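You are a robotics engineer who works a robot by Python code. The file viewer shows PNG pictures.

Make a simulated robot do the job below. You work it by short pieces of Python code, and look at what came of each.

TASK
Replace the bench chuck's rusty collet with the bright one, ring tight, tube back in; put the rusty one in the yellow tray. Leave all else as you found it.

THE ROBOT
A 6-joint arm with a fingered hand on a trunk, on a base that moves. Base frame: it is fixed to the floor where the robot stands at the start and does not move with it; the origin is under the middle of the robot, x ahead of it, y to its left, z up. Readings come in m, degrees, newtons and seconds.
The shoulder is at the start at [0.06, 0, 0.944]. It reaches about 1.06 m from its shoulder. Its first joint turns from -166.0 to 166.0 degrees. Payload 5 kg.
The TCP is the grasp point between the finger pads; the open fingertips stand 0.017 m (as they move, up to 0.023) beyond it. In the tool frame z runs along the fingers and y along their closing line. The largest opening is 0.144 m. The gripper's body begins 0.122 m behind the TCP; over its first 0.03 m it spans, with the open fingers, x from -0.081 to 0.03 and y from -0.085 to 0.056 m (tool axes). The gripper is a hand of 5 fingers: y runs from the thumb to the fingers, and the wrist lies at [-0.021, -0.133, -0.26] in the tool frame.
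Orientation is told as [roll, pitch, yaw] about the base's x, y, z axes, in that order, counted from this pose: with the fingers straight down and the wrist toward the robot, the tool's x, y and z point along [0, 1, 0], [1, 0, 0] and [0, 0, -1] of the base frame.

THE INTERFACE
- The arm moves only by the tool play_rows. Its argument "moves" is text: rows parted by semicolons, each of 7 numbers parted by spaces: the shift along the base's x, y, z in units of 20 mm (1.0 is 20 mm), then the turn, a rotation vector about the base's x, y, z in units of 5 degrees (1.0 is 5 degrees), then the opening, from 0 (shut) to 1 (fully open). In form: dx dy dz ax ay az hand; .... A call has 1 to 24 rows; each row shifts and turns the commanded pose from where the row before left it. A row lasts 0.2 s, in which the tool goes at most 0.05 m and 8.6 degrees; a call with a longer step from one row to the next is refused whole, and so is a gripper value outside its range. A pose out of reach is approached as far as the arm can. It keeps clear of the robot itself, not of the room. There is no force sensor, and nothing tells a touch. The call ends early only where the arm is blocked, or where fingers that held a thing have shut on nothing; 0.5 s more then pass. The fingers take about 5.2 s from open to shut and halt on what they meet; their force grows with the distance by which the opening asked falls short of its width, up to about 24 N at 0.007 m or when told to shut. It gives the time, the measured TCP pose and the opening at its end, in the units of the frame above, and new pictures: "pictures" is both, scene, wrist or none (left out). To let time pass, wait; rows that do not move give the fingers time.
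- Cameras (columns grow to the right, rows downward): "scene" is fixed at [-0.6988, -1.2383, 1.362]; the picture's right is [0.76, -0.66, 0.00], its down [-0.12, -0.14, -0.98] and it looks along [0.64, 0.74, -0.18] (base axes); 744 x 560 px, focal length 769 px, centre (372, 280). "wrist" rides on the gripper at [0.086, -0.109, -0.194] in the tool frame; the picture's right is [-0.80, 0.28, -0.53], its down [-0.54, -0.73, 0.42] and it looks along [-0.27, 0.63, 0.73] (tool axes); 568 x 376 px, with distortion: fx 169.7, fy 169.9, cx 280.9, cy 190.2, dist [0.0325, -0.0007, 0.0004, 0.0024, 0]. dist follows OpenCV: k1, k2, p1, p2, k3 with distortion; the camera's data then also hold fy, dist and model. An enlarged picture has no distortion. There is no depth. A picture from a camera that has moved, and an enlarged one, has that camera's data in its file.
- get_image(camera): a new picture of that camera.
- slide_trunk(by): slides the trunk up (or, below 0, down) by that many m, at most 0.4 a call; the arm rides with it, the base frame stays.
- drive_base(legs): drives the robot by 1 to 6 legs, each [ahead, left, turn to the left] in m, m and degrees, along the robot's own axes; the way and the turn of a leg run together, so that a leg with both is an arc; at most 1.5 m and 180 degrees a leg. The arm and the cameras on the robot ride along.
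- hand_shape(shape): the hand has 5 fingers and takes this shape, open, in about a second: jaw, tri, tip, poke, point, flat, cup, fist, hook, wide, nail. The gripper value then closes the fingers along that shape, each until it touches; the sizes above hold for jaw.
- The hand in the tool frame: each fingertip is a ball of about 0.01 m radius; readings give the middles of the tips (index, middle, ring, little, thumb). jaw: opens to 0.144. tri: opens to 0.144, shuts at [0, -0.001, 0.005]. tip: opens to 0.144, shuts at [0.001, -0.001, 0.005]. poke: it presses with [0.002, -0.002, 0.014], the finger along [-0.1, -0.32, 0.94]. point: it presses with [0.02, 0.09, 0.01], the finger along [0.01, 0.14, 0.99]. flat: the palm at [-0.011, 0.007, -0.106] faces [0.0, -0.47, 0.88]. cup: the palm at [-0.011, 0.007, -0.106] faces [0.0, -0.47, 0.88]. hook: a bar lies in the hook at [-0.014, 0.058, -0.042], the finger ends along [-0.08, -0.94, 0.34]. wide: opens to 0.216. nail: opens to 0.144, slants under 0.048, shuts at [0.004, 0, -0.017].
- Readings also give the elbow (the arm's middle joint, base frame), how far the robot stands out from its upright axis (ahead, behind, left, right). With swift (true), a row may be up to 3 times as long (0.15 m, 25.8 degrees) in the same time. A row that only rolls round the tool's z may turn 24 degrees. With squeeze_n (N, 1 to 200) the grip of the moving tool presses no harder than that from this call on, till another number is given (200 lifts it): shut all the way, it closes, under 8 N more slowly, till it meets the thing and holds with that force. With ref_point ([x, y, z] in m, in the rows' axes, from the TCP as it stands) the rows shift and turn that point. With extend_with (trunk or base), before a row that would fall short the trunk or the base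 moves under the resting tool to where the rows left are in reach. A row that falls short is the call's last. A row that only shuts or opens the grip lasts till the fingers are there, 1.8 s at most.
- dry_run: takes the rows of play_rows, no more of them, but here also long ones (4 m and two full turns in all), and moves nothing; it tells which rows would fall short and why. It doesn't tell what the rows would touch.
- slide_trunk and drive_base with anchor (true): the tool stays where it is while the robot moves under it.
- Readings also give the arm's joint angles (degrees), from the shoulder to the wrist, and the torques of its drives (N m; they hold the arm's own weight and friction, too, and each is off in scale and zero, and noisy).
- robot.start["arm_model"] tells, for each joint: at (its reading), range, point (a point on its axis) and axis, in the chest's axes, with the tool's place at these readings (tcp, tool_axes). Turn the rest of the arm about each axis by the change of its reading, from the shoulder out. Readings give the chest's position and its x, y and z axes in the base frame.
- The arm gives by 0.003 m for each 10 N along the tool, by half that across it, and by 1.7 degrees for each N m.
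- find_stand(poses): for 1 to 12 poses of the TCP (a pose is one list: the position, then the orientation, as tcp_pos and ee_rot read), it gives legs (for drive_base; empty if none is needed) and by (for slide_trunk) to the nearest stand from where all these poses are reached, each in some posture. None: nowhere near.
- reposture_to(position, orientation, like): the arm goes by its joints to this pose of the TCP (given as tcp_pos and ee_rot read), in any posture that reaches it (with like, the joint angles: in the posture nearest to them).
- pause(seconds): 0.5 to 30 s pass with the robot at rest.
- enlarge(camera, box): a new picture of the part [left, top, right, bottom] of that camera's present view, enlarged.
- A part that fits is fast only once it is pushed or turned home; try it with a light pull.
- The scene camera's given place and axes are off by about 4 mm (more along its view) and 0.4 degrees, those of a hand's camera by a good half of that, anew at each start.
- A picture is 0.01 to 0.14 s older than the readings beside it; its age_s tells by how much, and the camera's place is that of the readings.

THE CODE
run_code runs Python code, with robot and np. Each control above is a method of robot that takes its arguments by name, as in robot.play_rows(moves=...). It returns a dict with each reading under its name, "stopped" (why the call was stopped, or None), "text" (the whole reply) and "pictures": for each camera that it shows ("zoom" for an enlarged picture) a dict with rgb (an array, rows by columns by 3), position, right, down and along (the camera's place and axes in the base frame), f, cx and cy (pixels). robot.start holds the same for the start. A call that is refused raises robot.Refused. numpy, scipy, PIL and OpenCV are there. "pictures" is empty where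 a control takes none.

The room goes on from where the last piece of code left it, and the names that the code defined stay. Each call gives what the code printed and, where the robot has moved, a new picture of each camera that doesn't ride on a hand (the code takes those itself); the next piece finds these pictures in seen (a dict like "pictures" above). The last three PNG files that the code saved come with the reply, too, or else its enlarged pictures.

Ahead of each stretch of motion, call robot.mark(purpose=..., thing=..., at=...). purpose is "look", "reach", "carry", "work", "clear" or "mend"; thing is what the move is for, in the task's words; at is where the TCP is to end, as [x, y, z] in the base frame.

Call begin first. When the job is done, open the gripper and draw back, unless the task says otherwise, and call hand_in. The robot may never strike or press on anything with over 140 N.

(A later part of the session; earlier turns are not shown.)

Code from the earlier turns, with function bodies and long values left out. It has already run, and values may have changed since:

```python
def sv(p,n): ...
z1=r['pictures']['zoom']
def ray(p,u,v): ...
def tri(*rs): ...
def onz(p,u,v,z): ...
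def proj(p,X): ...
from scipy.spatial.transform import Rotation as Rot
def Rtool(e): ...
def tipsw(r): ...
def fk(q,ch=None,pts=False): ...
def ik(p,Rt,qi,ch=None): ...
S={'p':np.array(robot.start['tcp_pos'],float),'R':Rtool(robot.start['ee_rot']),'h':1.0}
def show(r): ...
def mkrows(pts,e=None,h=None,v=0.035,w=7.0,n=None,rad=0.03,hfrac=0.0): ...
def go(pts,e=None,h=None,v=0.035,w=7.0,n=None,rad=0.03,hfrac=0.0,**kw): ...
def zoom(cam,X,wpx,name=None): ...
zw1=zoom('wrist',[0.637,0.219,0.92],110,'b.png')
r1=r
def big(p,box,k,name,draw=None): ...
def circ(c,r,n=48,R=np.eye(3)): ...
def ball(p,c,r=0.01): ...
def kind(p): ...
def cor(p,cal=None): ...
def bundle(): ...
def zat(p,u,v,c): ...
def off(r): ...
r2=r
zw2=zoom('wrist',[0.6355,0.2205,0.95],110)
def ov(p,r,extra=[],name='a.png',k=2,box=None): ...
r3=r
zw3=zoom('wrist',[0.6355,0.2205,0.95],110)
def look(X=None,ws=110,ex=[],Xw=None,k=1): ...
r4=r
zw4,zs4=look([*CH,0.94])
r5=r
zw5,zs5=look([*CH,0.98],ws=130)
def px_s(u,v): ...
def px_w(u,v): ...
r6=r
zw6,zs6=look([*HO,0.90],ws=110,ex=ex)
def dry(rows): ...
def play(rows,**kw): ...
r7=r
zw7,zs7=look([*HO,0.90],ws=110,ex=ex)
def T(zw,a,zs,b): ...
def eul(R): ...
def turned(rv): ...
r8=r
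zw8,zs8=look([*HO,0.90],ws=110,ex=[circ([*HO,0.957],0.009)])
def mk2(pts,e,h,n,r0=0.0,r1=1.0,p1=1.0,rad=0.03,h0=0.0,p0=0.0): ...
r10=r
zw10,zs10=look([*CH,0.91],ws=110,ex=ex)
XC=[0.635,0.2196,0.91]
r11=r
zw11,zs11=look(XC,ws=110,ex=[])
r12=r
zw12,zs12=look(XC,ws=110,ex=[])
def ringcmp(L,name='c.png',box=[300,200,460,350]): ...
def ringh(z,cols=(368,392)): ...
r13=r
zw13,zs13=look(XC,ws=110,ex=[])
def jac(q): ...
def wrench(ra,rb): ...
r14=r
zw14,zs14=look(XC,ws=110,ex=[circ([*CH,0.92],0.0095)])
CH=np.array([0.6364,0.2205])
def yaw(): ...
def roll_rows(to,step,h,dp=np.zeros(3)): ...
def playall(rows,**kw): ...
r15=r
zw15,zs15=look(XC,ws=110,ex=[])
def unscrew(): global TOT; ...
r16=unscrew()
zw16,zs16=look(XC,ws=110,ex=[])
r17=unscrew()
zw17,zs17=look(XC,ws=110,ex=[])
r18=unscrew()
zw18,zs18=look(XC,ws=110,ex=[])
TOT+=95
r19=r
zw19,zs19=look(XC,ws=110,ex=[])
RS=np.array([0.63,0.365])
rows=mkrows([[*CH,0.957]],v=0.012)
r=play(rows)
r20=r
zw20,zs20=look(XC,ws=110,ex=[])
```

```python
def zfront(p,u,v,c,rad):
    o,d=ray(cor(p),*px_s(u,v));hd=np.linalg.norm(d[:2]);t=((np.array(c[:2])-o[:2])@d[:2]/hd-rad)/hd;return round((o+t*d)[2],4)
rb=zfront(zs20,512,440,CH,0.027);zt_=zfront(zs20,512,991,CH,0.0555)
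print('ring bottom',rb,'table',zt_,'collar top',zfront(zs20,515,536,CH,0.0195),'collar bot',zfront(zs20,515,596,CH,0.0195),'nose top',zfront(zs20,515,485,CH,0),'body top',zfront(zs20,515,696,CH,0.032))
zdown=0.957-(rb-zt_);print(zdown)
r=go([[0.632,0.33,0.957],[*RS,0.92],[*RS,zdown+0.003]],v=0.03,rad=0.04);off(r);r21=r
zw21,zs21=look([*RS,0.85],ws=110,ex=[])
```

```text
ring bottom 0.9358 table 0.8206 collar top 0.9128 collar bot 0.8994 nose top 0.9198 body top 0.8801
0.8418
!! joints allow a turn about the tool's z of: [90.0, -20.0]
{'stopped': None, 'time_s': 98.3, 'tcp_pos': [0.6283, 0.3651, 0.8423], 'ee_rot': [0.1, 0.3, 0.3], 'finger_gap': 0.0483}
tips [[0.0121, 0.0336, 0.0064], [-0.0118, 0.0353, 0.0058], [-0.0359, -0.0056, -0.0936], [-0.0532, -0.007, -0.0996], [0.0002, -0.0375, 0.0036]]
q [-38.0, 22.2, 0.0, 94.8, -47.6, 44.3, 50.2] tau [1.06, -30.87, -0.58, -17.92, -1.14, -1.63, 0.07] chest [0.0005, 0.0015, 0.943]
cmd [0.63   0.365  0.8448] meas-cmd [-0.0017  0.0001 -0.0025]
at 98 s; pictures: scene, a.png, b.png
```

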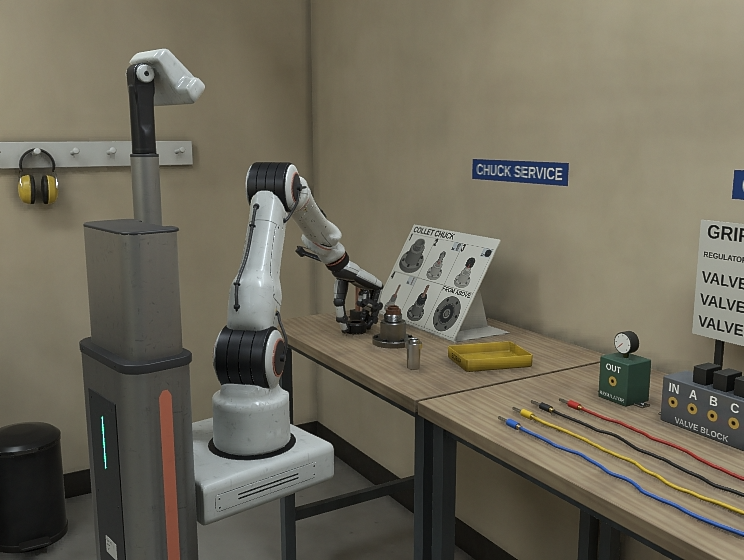

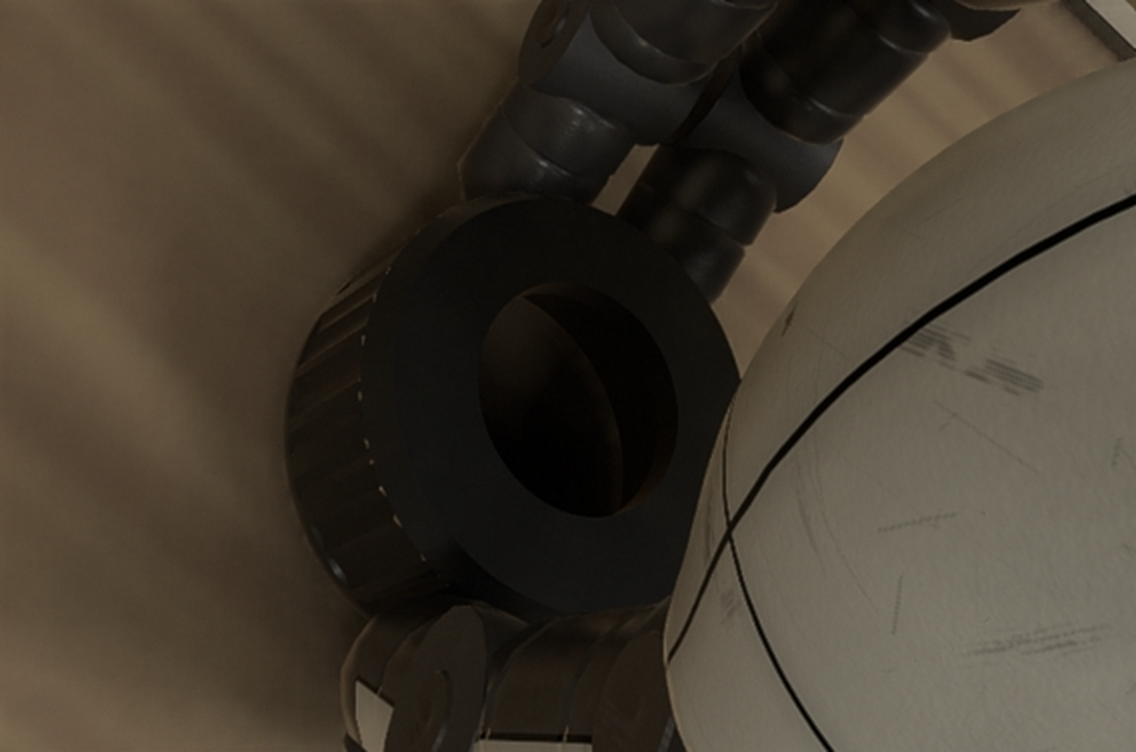

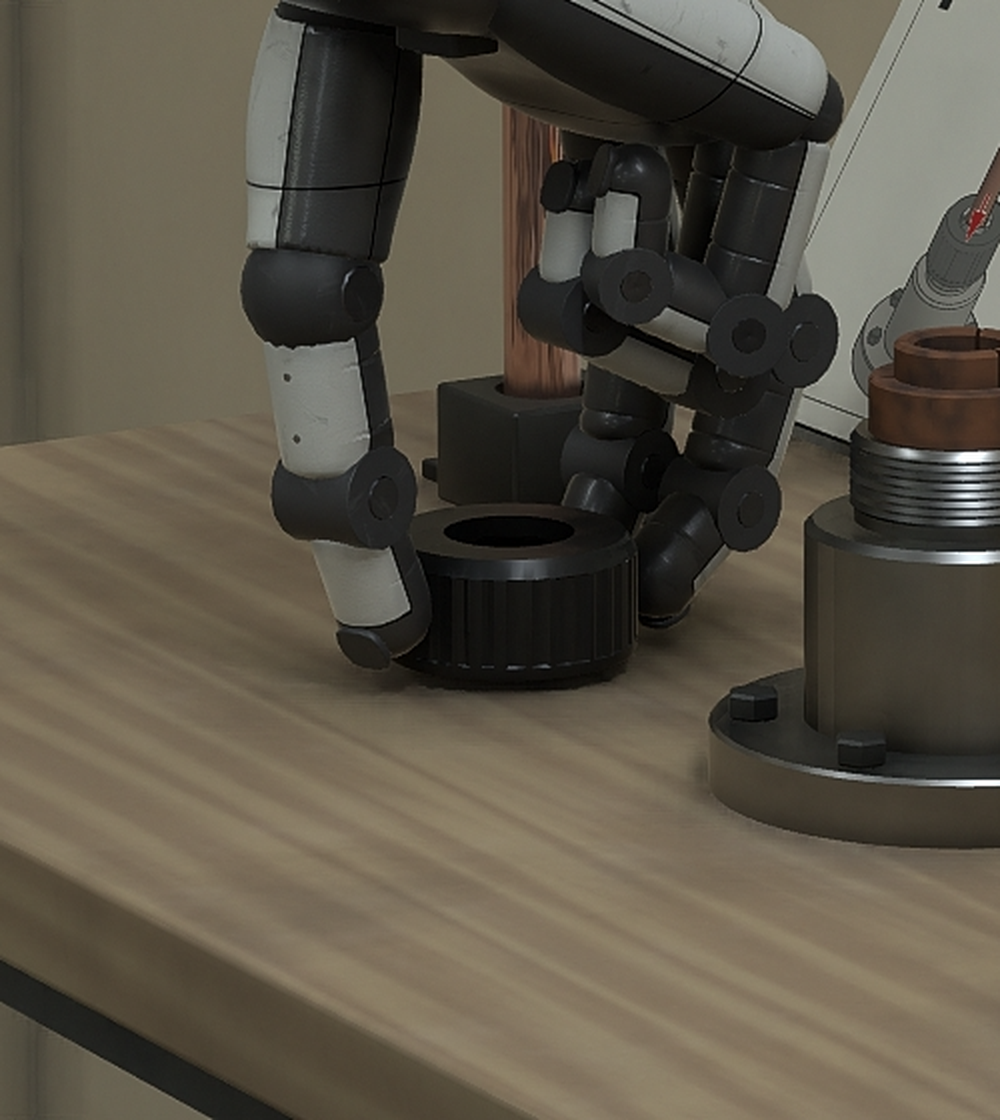

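```python
r=play([[0,0,-0.08,0,0,0,0],[0,0,-0.05,0,0,0,0]]);print(wrench(r,r21))
RINGBENCH=(S['p'].copy(),eul(S['R']))
robot.mark(purpose='clear',thing='ring',at=[*RS,0.90])
r=play([[0,0,0,0,0,0,0.48]]);r22=r
zw22,zs22=look([*RS,0.85],ws=110,ex=[])
robot.mark(purpose='reach',thing='rusty collet',at=[*CH,0.914])
r=go([[*RS,0.925],[0.633,0.30,0.962],[*CH,0.962],[*CH,0.9152]],h=0.38,hfrac=0.35,v=0.028,rad=0.03);off(r);r23=r
zw23,zs23=look(XC,ws=110,ex=[circ([*CH,0.92],0.0095)])
```

```text
!! joints allow a turn about the tool's z of: [90.0, -20.0]
[-0.61 -0.21 -0.23 -0.06 -0.25 -0.08]
!! joints allow a turn about the tool's z of: [90.0, -20.0]
!! joints allow a turn about the tool's z of: [110.0, -130.0]
{'stopped': None, 'time_s': 103.4, 'tcp_pos': [0.6367, 0.2223, 0.9152], 'ee_rot': [0.3, 0.4, 0.4], 'finger_gap': 0.0537}
tips [[0.0113, 0.037, 0.0057], [-0.0115, 0.0369, 0.0063], [-0.0348, -0.011, -0.0791], [-0.0518, -0.0107, -0.0879], [0.0003, -0.0396, 0.0041]]
q [-24.2, 8.2, 0.0, 102.9, -34.5, 42.9, 27.7] tau [0.24, -25.45, -0.68, -16.79, -0.79, -1.93, 0.11] chest [0.0004, 0.001, 0.943]
cmd [0.6364 0.2205 0.9152] meas-cmd [0.0003 0.0018 0.    ]
at 103 s; pictures: scene, a.png, b.png
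```

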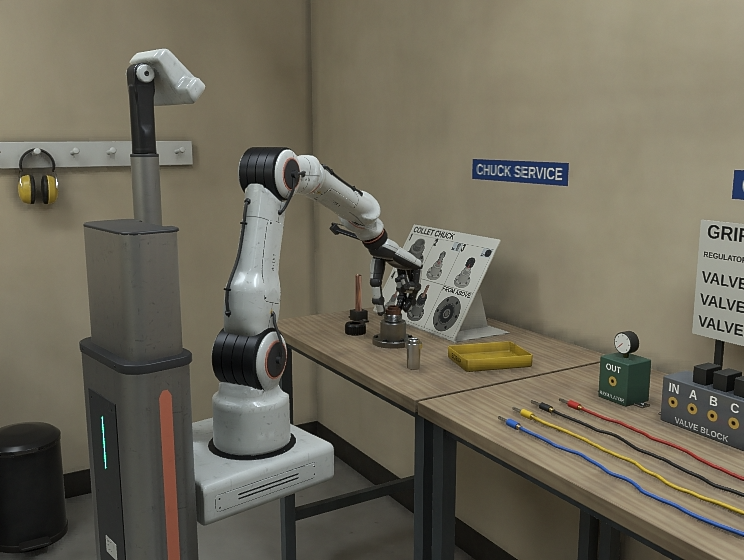

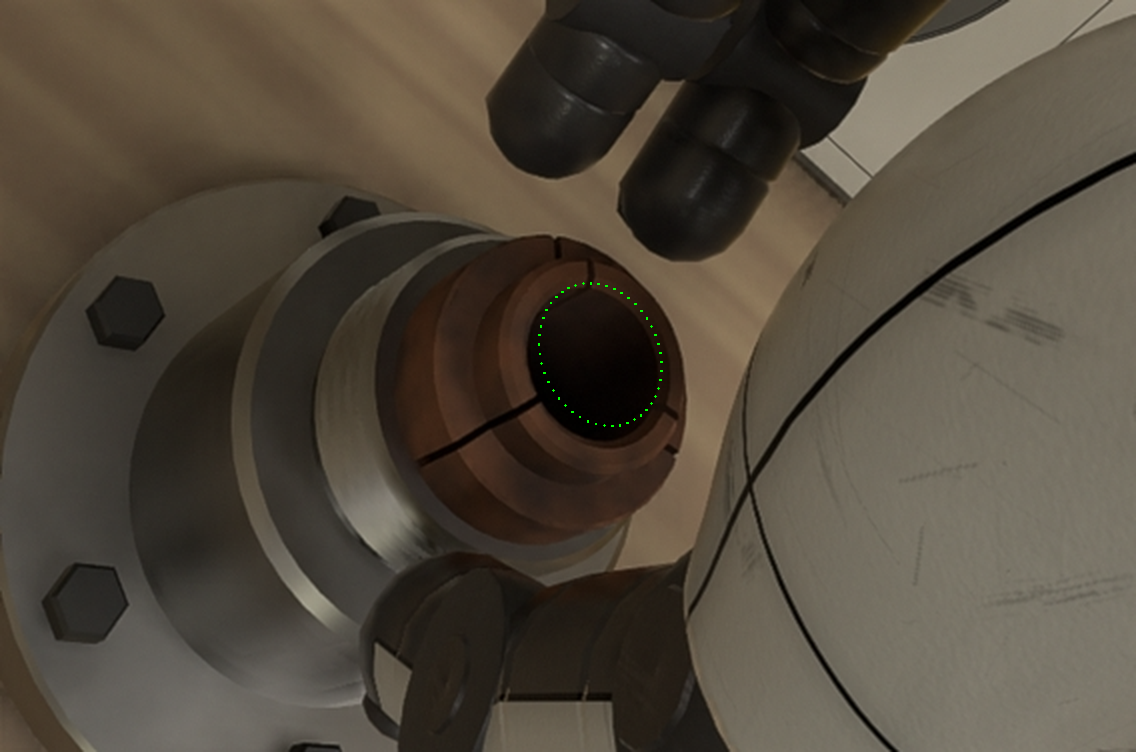

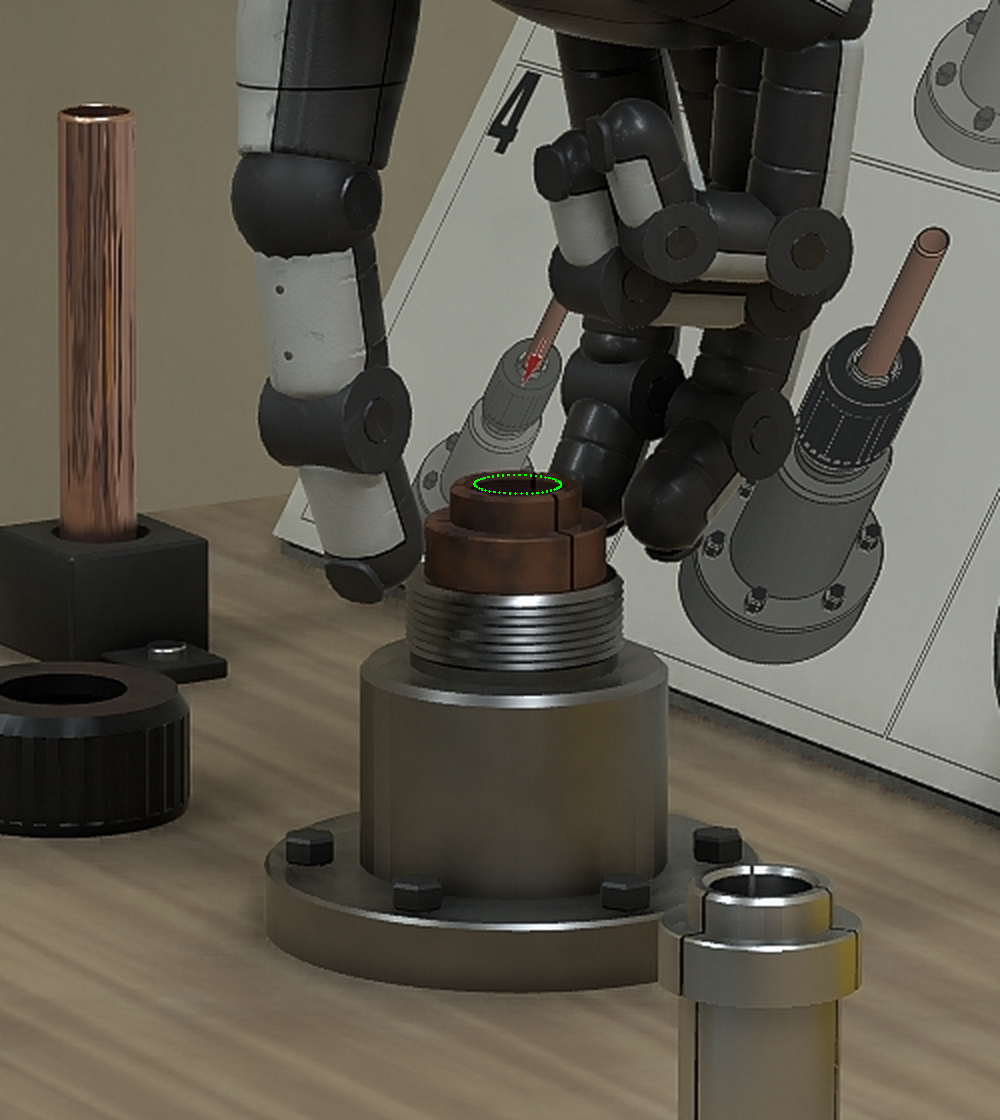

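```python
r=play([[-0.02,-0.04,-0.125,0,0,0,0.3],[0,0,0,0,0,0,0]],squeeze_n=16);show(r);off(r);r24=r;print(wrench(r24,r23))
zw24,zs24=look(XC,ws=110,ex=[])
```

```text
!! joints allow a turn about the tool's z of: [110.0, -130.0]
{'stopped': None, 'time_s': 104.9, 'tcp_pos': [0.6367, 0.2217, 0.9135], 'ee_rot': [0.0, 0.2, 0.3], 'finger_gap': 0.0334}
tips [[0.0119, 0.0257, 0.005], [-0.0118, 0.0258, 0.0056], [-0.0351, -0.0094, -0.0828], [-0.0518, -0.0107, -0.093], [0.0005, -0.0277, 0.0038]]
q [-24.0, 8.2, 0.0, 103.3, -34.7, 42.2, 28.1] tau [-0.12, -24.08, -0.51, -15.72, -0.45, -1.31, 0.07] chest [0.0004, 0.001, 0.9431]
cmd [0.636  0.2197 0.9127] meas-cmd [0.0007 0.002  0.0008]
[-2.08  0.1  -1.33  0.03  0.12  0.  ]
at 105 s; pictures: scene, a.png, b.png
```

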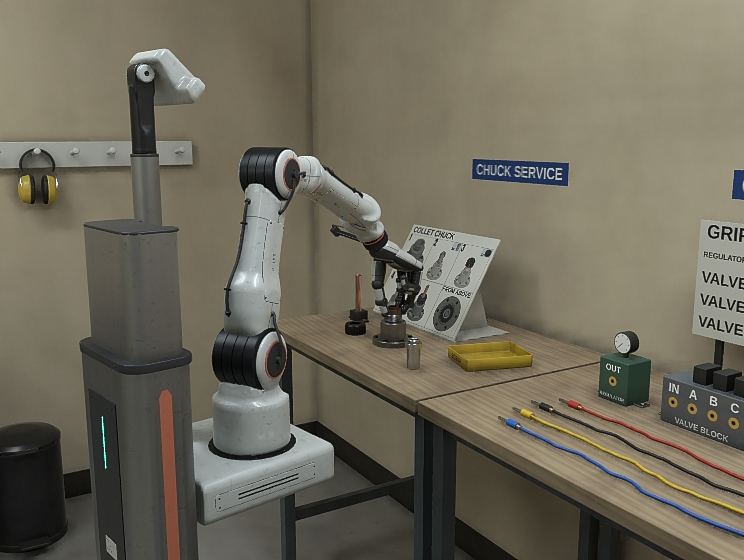

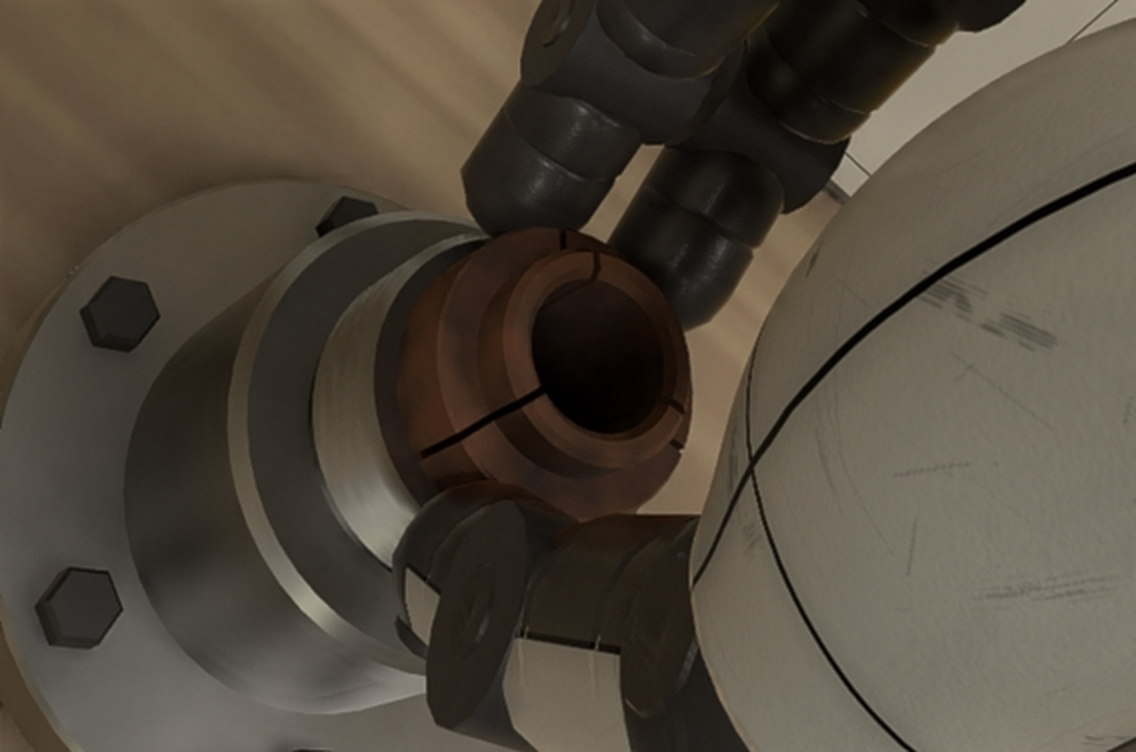

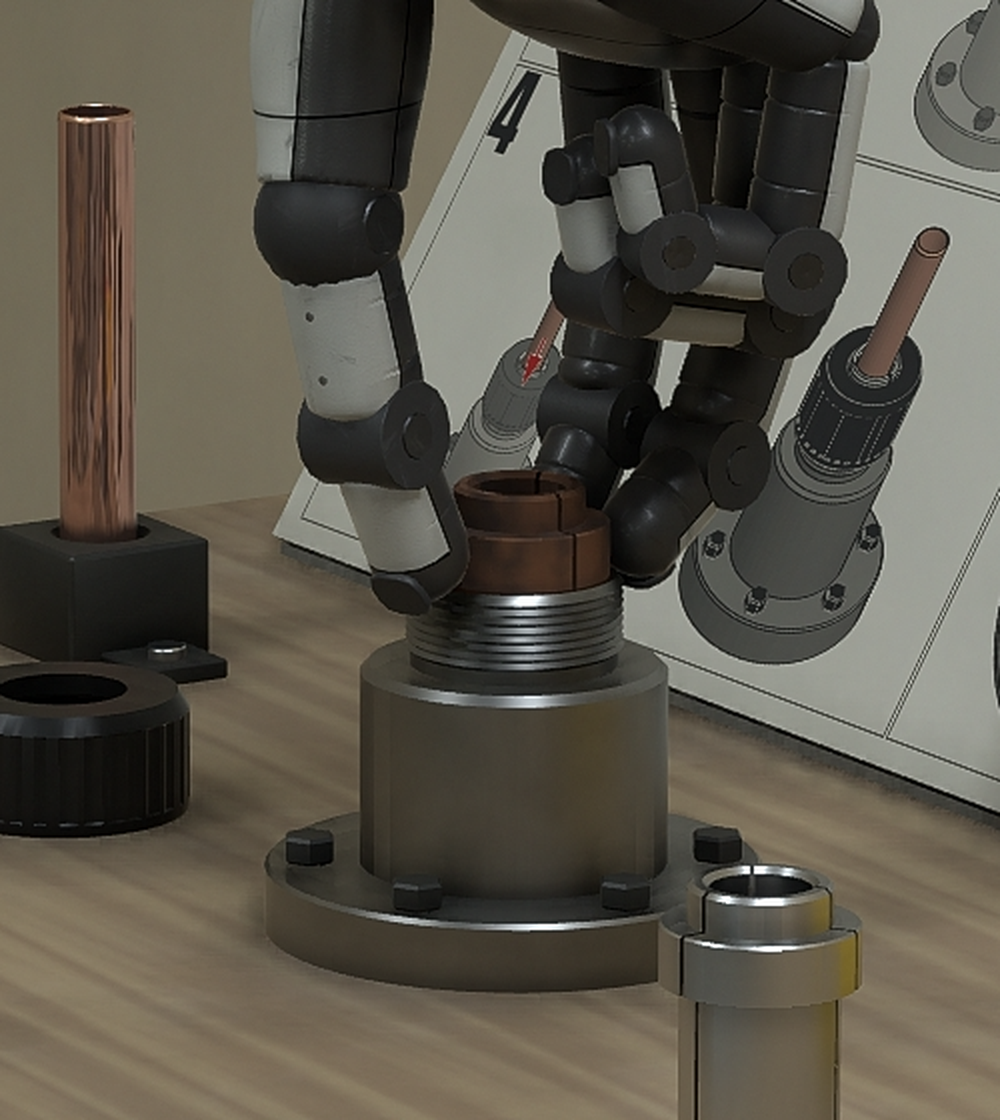

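```python
cs=[onz(cor(z1),u,v,0.8206) for u,v in ((280,345),(678,313),(167,260))];print(cs)
print([zat(z1,u,v,c) for (u,v),c in zip(((280,275),(678,238),(167,185)),cs)])
TR=(cs[1]+cs[2])/2;print('tray',TR)
robot.mark(purpose='carry',thing='rusty collet',at=[TR[0],TR[1],0.887])
r=go([[0.6355,0.2201,0.925],[0.6355,0.2201,0.982]],v=0.014,rad=0.005);off(r);r25=r
zw25,zs25=look(XC,ws=110,ex=[])
```

```text
[array([ 0.5913, -0.0826,  0.8206]), array([ 0.7429, -0.1566,  0.8206]), array([0.6421, 0.0261, 0.8206])]
[array([ 0.5908, -0.0821,  0.8487]), array([ 0.7422, -0.1556,  0.8514]), array([0.6416, 0.0266, 0.8525])]
tray [ 0.6925 -0.0652  0.8206]
!! joints allow a turn about the tool's z of: [100.0, -130.0]
{'stopped': None, 'time_s': 106.6, 'tcp_pos': [0.6346, 0.2207, 0.9805], 'ee_rot': [0.1, 0.3, 0.3], 'finger_gap': 0.0303}
tips [[0.0122, 0.025, 0.0056], [-0.0134, 0.0255, 0.0062], [-0.0342, -0.006, -0.0912], [-0.0528, -0.0085, -0.0982], [0.0004, -0.0271, 0.0039]]
q [-24.0, 5.8, 0.0, 96.6, -33.5, 52.4, 19.9] tau [1.22, -25.34, -0.36, -19.06, -0.76, -2.16, 0.09] chest [0.0004, 0.001, 0.943]
cmd [0.6355 0.2201 0.982 ] meas-cmd [-0.0009  0.0006 -0.0015]
at 107 s; pictures: scene, a.png, b.png
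```

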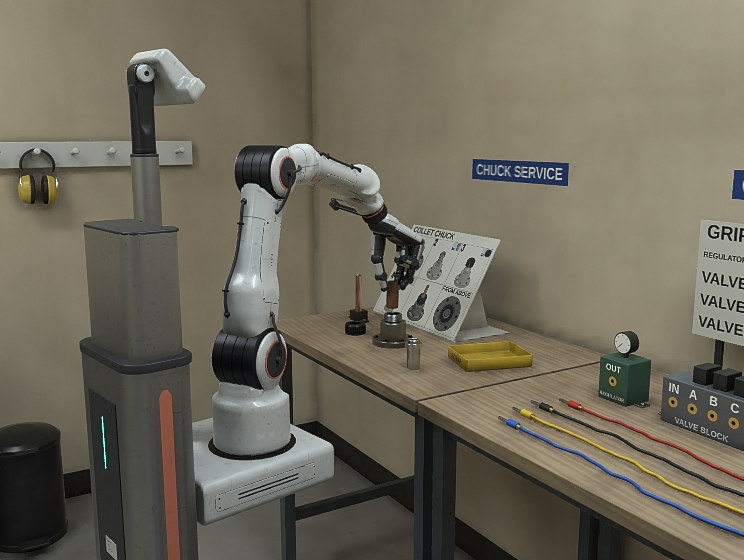

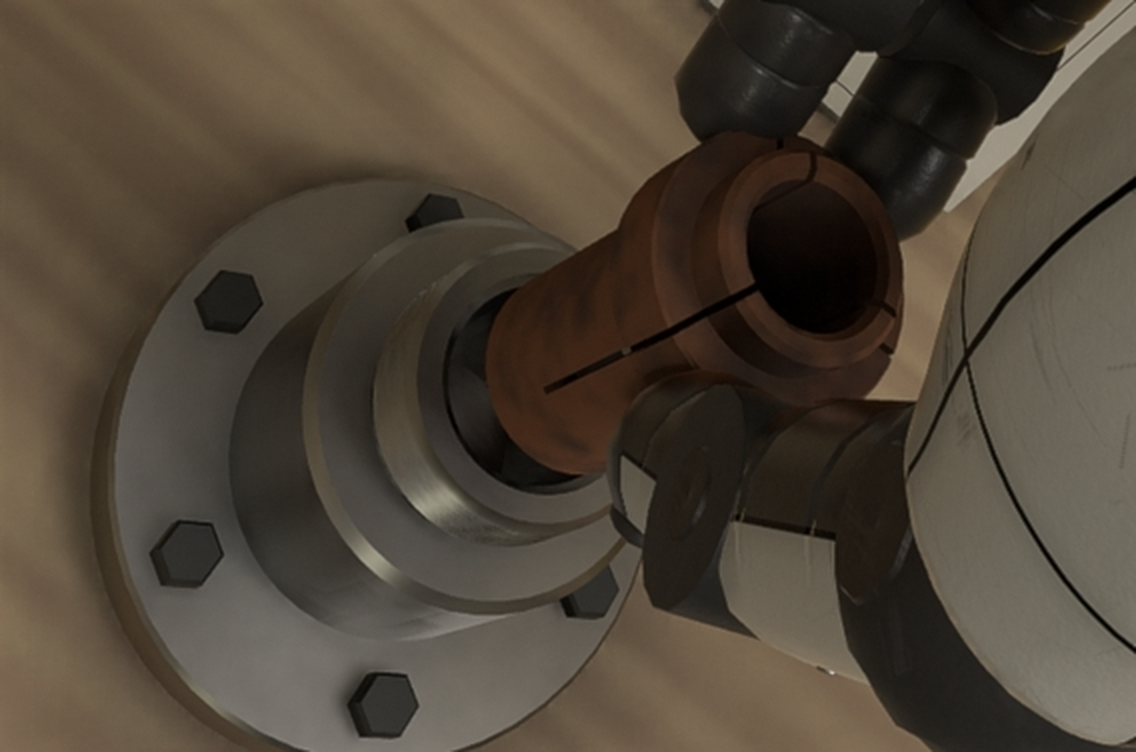

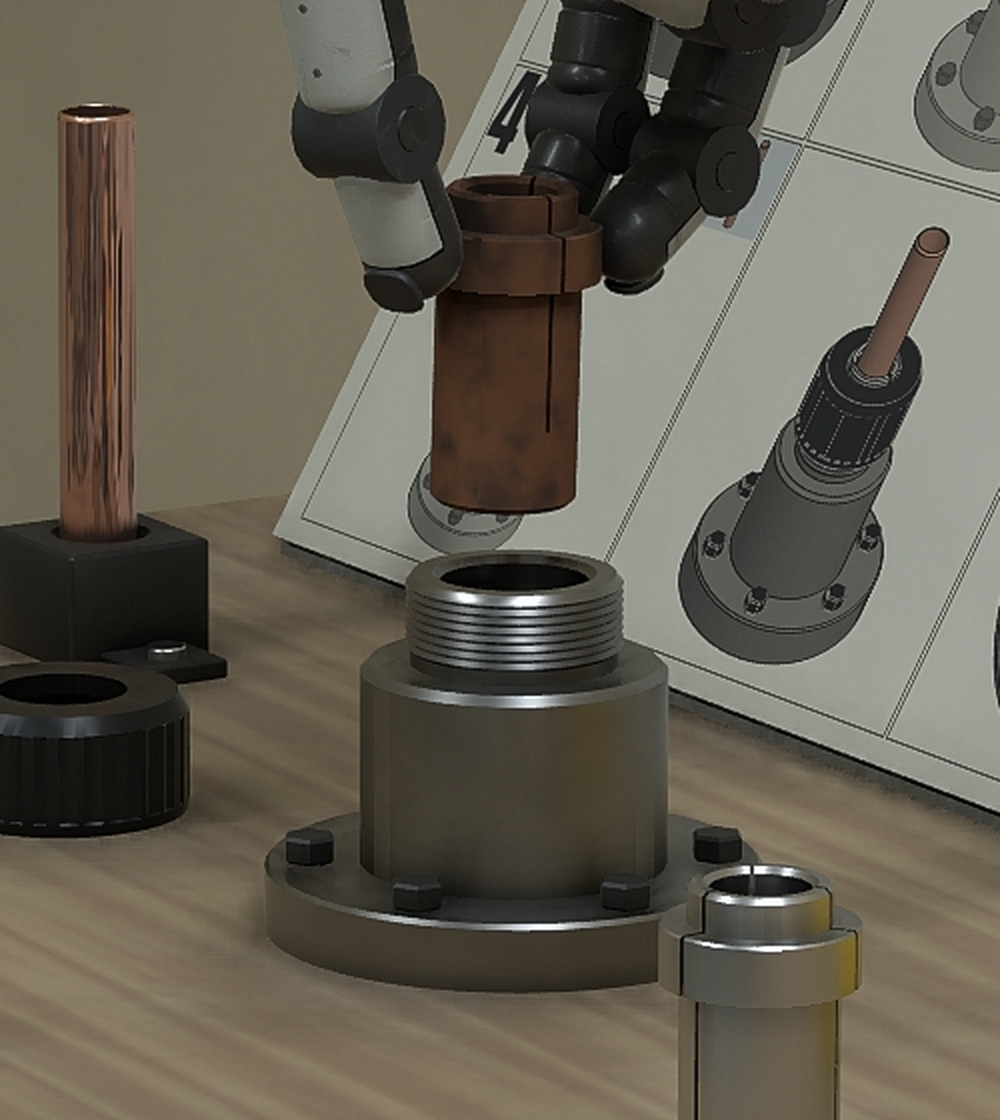

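```python
print('bottom',zfront(zs25,503,514,CH,0.015))
r=go([[0.66,0.08,0.985],[0.688,-0.063,0.96],[0.688,-0.063,0.8905]],v=0.035,rad=0.06);off(r);r26=r
zw26,zs26=look([0.688,-0.063,0.86],ws=130,ex=[])
```

```text
bottom 0.9167
!! joints allow a turn about the tool's z of: [0.0, -110.0]
{'stopped': None, 'time_s': 110.1, 'tcp_pos': [0.688, -0.0624, 0.8919], 'ee_rot': [-0.1, 0.1, 0.0], 'finger_gap': 0.0296}
tips [[0.0126, 0.0238, 0.0051], [-0.0134, 0.0255, 0.0062], [-0.0357, -0.006, -0.0931], [-0.0532, -0.0081, -0.0997], [-0.0002, -0.0267, 0.0044]]
q [9.6, 11.6, 0.0, 102.3, 2.7, 34.8, -26.8] tau [0.56, -27.4, -0.55, -18.56, 0.62, -2.04, 0.11] chest [0.0031, -0.0002, 0.944]
cmd [ 0.688  -0.063   0.8905] meas-cmd [0.     0.0006 0.0014]
at 110 s; pictures: scene, a.png, b.png
```

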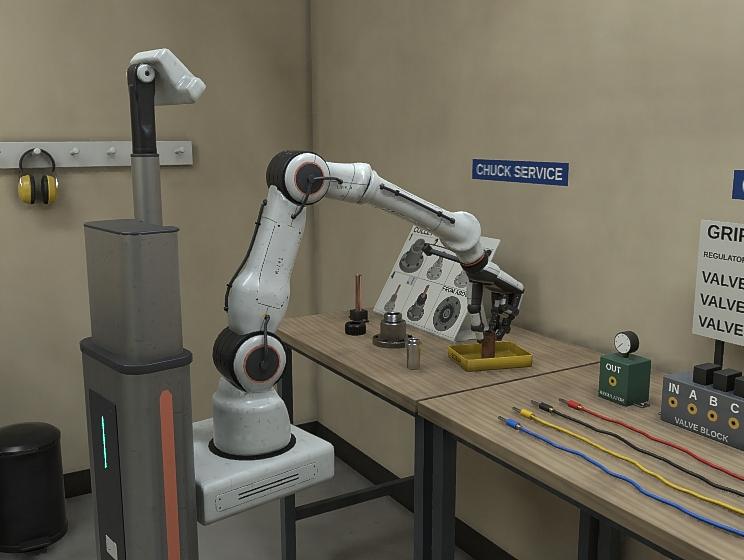

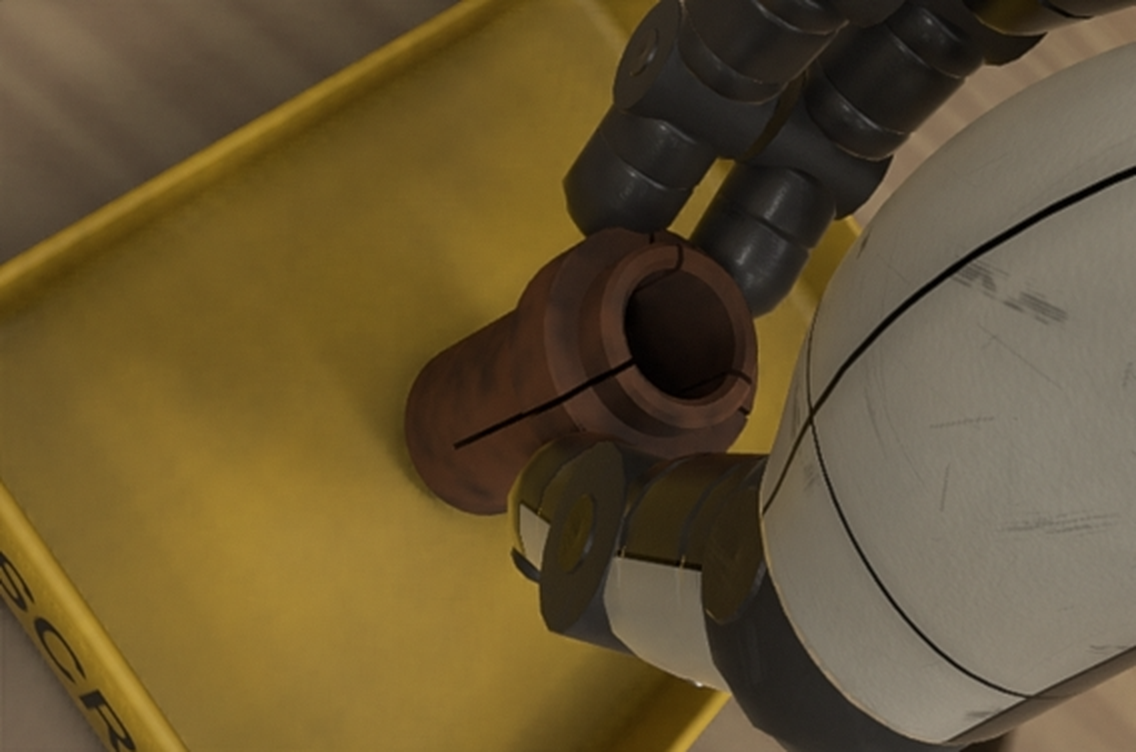

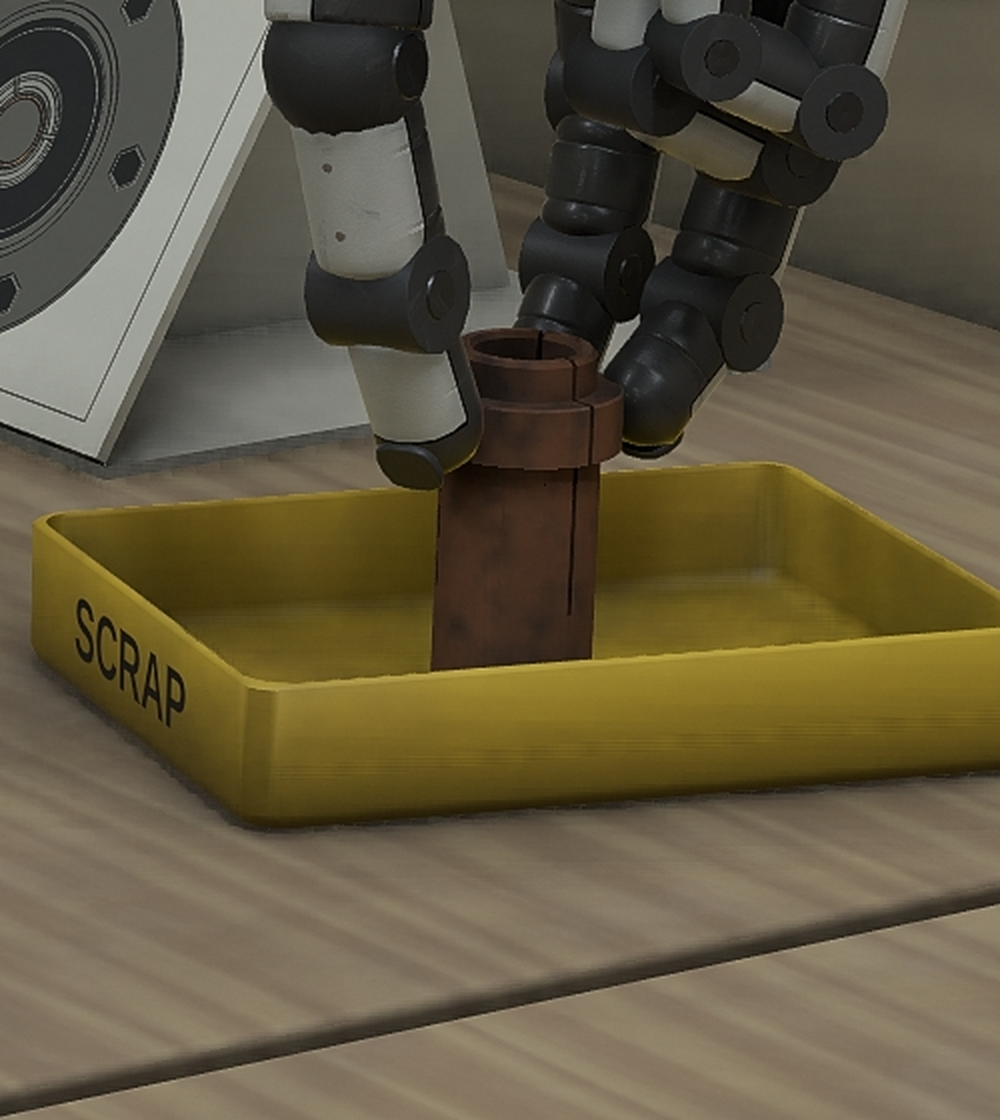

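```python
tp=T(zw26,(682,333),zs26,(528,346));print(tp)
dz=0.8235-(tp[0][2]-0.070);print(dz)
dz=float(np.clip(dz,-0.006,-0.001))
r=play([[0,0,dz/0.02*0.6,0,-0.25,0,0],[0,0,dz/0.02*0.4,0,-0.15,0,0]]);show(r);print(wrench(r,r26))
zw27,zs27=look([0.688,-0.063,0.86],ws=130,ex=[])
```

```text
(array([ 0.6875, -0.0639,  0.8975]), [0.0015250331689401508, 0.0015250331689399112])
-0.003950193747139008
!! joints allow a turn about the tool's z of: [0.0, -110.0]
{'stopped': None, 'time_s': 110.8, 'tcp_pos': [0.6879, -0.0618, 0.888], 'ee_rot': [0.0, -1.7, 0.1], 'finger_gap': 0.0295}
tips [[0.0126, 0.0238, 0.0051], [-0.0134, 0.0255, 0.0062], [-0.0357, -0.006, -0.0931], [-0.0532, -0.0081, -0.0997], [-0.0002, -0.0267, 0.0044]]
q [9.8, 10.9, 0.0, 104.4, 5.7, 31.3, -28.0] tau [1.04, -26.69, -0.47, -16.98, 0.66, -2.03, 0.02] chest [0.0028, -0.0002, 0.9441]
[ 0.2  -0.42 -2.23  0.15 -0.18  0.15]
at 111 s; pictures: scene, a.png, b.png
```

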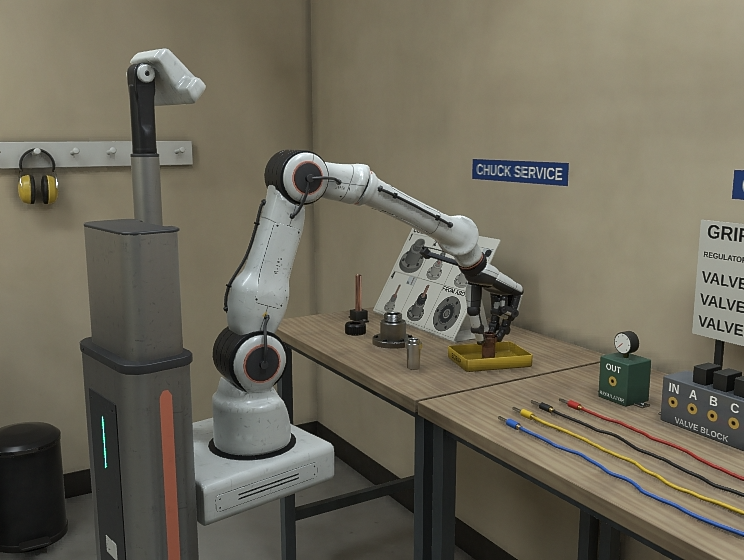

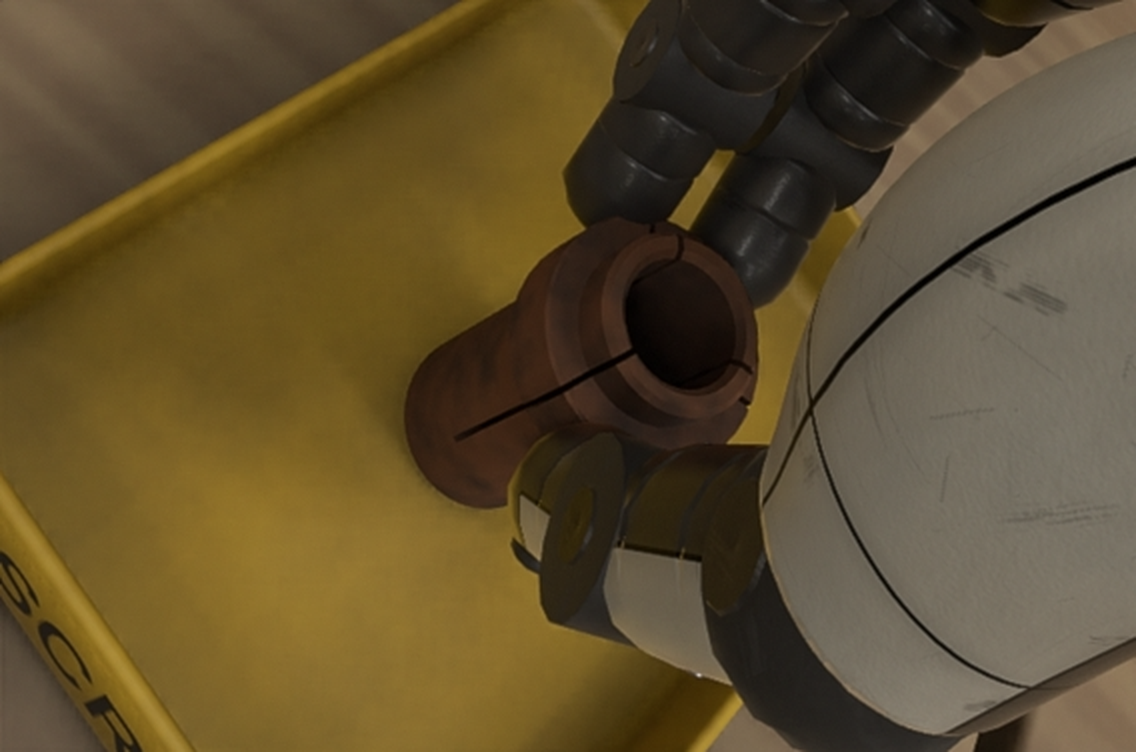

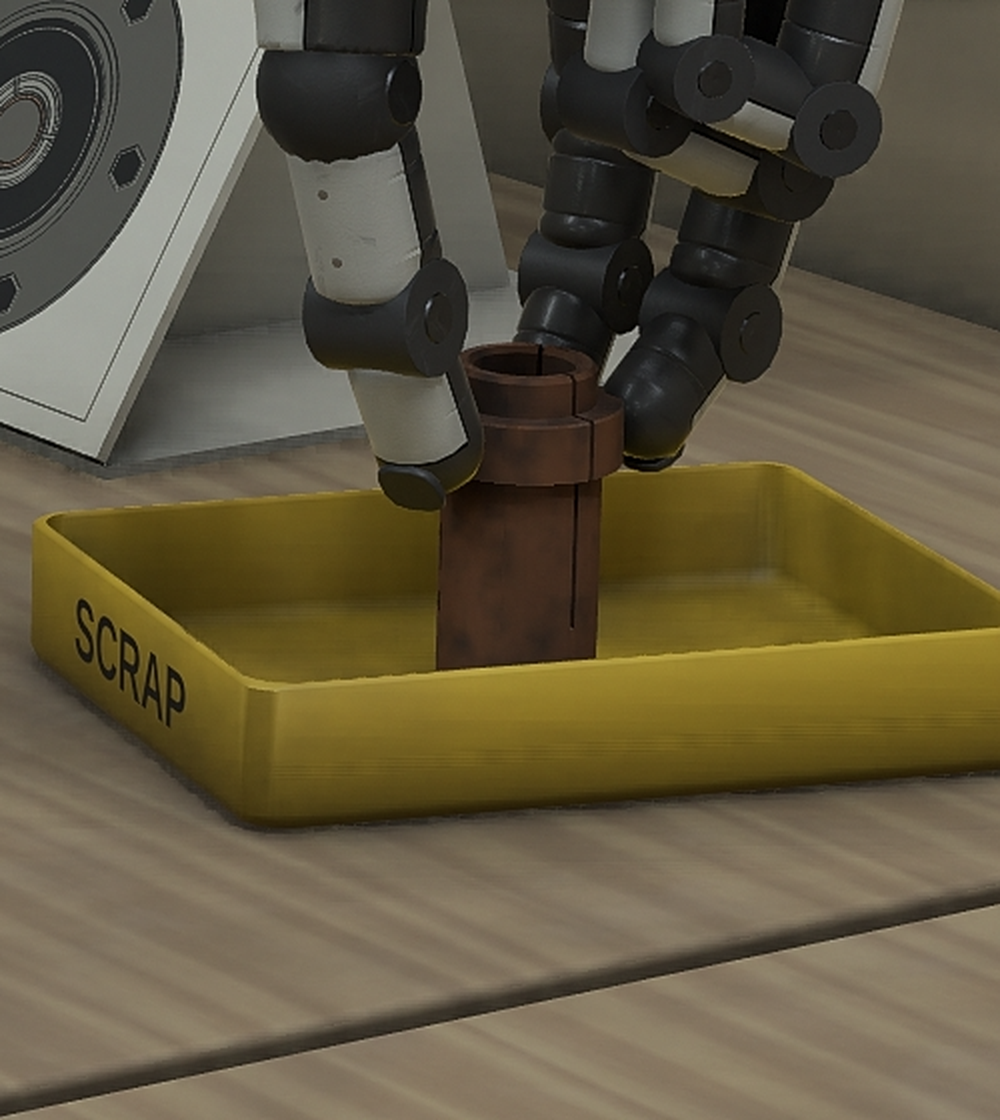

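```python
robot.mark(purpose='clear',thing='rusty collet',at=[0.688,-0.063,0.93])
r=play([[0,0,0,0,0,0,0.4]])
BR=np.array([0.5235,0.0255])
robot.mark(purpose='reach',thing='bright collet',at=[*BR,0.883])
rows=mk2([[0.688,-0.063,0.942],[*BR,0.942],[*BR,0.912]],[0,0,0],0.4,12,r0=0.1,r1=0.8,rad=0.028)
r=play(rows);show(r);off(r);r28=r
zw28,zs28=look([*BR,0.87],ws=110,ex=[circ([*BR,0.8905],0.0095)])
```

```text
!! joints allow a turn about the tool's z of: [0.0, -110.0]
max step 0.025421217258811985 0.2857142857142857
!! joints allow a turn about the tool's z of: [0.0, 0.0]
{'stopped': None, 'time_s': 115.8, 'tcp_pos': [0.5237, 0.0252, 0.9098], 'ee_rot': [0.1, 0.4, 0.1], 'finger_gap': 0.057}
tips [[0.0129, 0.039, 0.006], [-0.0137, 0.039, 0.0062], [-0.0359, -0.0105, -0.0789], [-0.0514, -0.0121, -0.0885], [-0.0003, -0.0401, 0.005]]
q [-0.5, -16.3, 0.0, 129.1, -9.4, 35.5, -8.4] tau [1.07, -13.74, -0.6, -17.3, 0.31, -2.02, 0.04] chest [0.0011, -0.0001, 0.9439]
cmd [0.5235 0.0255 0.912 ] meas-cmd [ 0.0002 -0.0003 -0.0022]
at 116 s; pictures: scene, a.png, b.png
```

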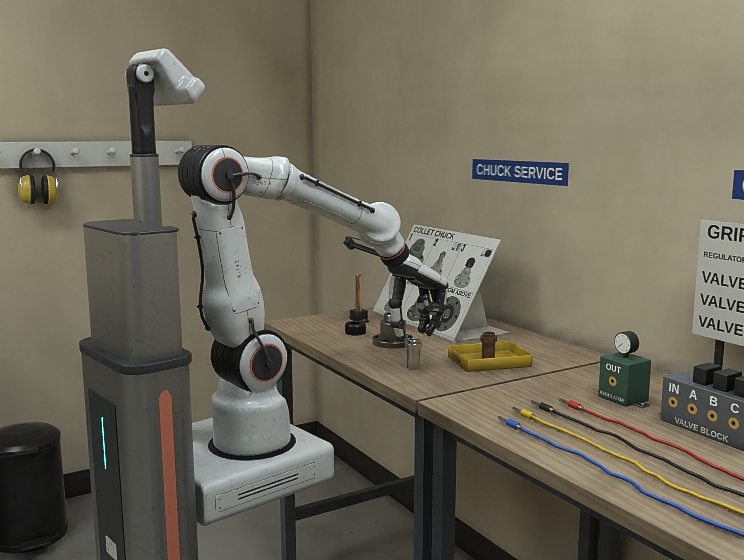

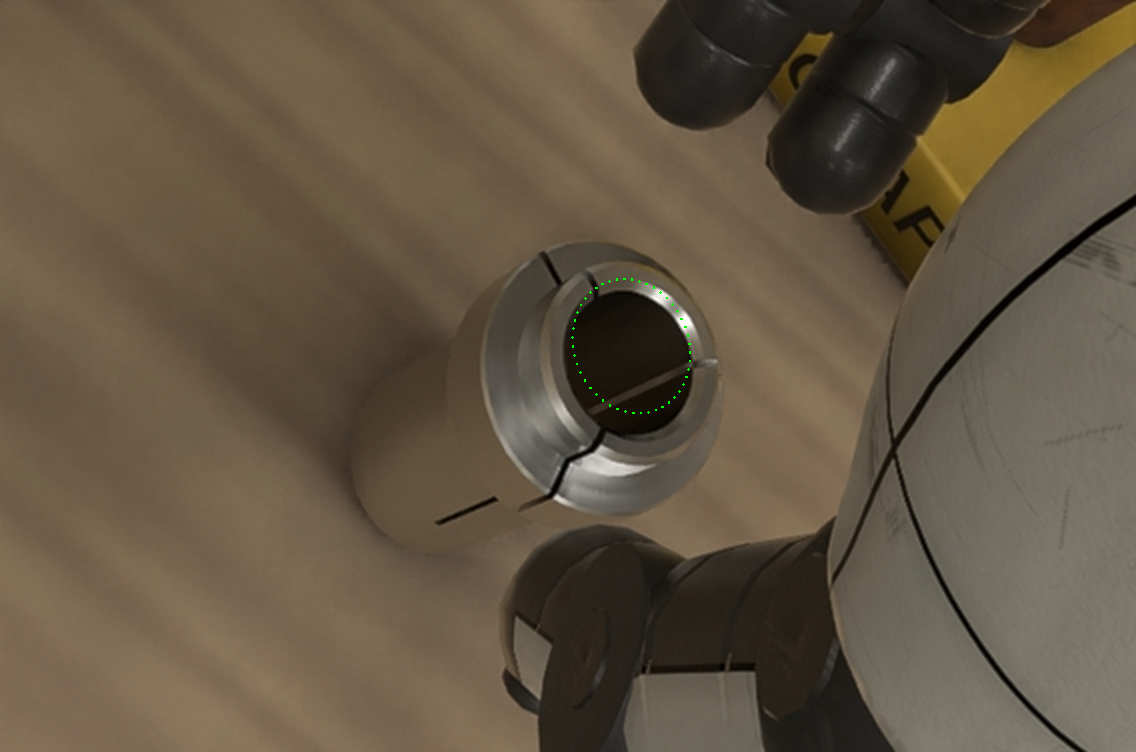

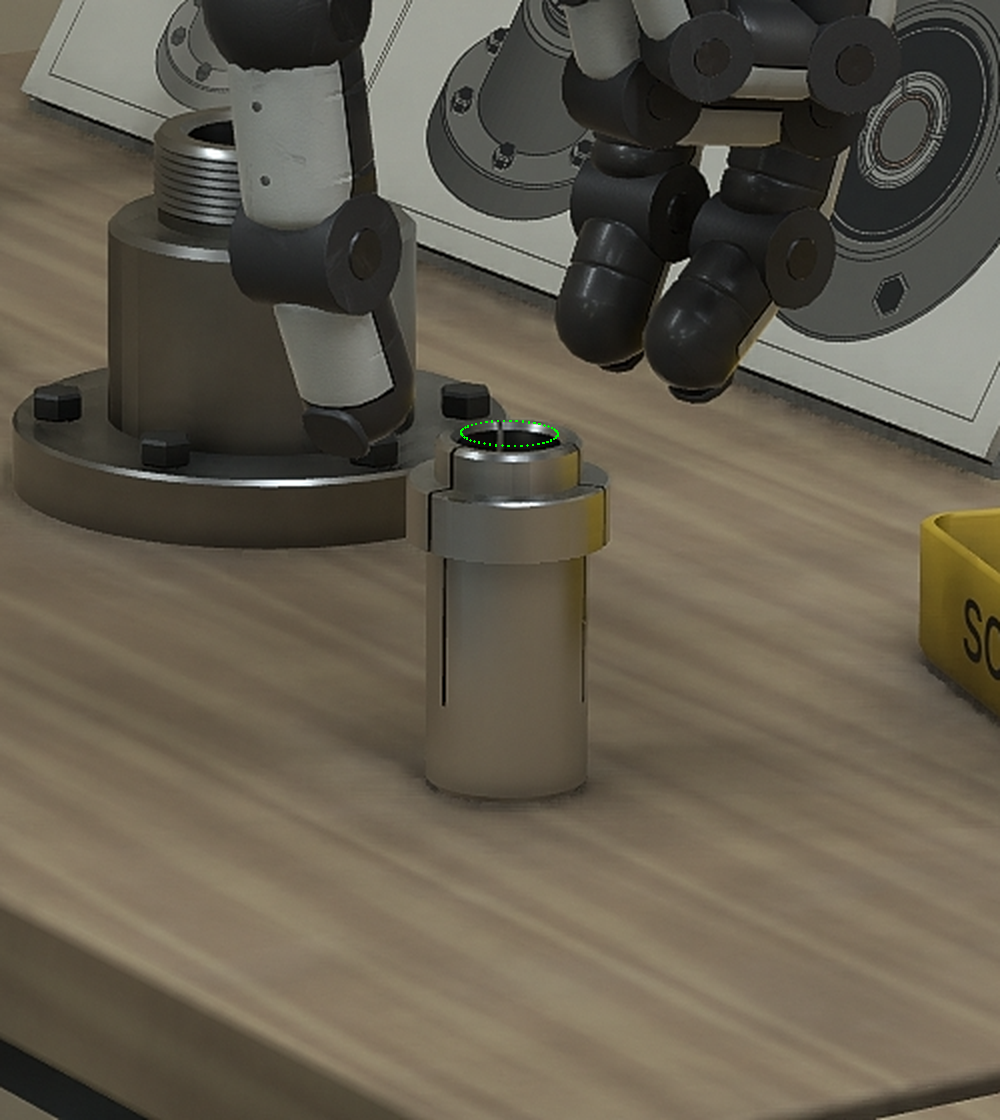

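```python
prs=[(zw1,r1),(zw2,r2),(zw3,r3),(zw4,r4),(zw5,r5),(zw6,r6),(zw7,r7),(zw8,r8),(zw10,r10),(zw11,r11),(zw12,r12),(zw13,r13),(zw14,r14),(zw15,r15),(zw16,r16),(zw17,r17),(zw18,r18),(zw19,r19),(zw20,r20),(zw21,r21),(zw23,r23),(zw24,r24),(zw25,r25),(zw26,r26),(zw28,r28)]
Pc=np.array([Rtool(r['ee_rot']).T@(z['position']-np.array(r['tcp_pos'])) for z,r in prs]);print(Pc.mean(0),Pc.std(0))
Mc=Rot.from_matrix([Rtool(r['ee_rot']).T@np.stack([z['right'],z['down'],z['along']],1) for z,r in prs]).mean().as_matrix();Pc=Pc.mean(0)
def toolcam(z):
    q=dict(z);q['position']=Pc;q['right'],q['down'],q['along']=Mc.T;return cor(q)
def intool(z,uv,zt): return onz(toolcam(z),*px_w(*uv),zt)
print('rusty held',intool(zw25,(812,257),-0.0062),intool(zw26,(682,333),-0.0062))
print('bright',intool(zw28,(628,362),0.9105-0.8902))
for z,r in ((zs28,r28),(zs25,r25)):
    pass
ov(zs28,r28,[], 'a.png',k=3,box=[222,60,572,320]);ov(zs25,r25,[], 'b.png',k=3,box=[222,0,572,260])
```

```text
[ 0.0869 -0.1088 -0.194 ] [0.0009 0.0011 0.0008]
rusty held [-0.0015 -0.0002 -0.0062] [-0.002  -0.0001 -0.0062]
bright [-0.     -0.0017  0.0203]
at 116 s; pictures: a.png, b.png
```

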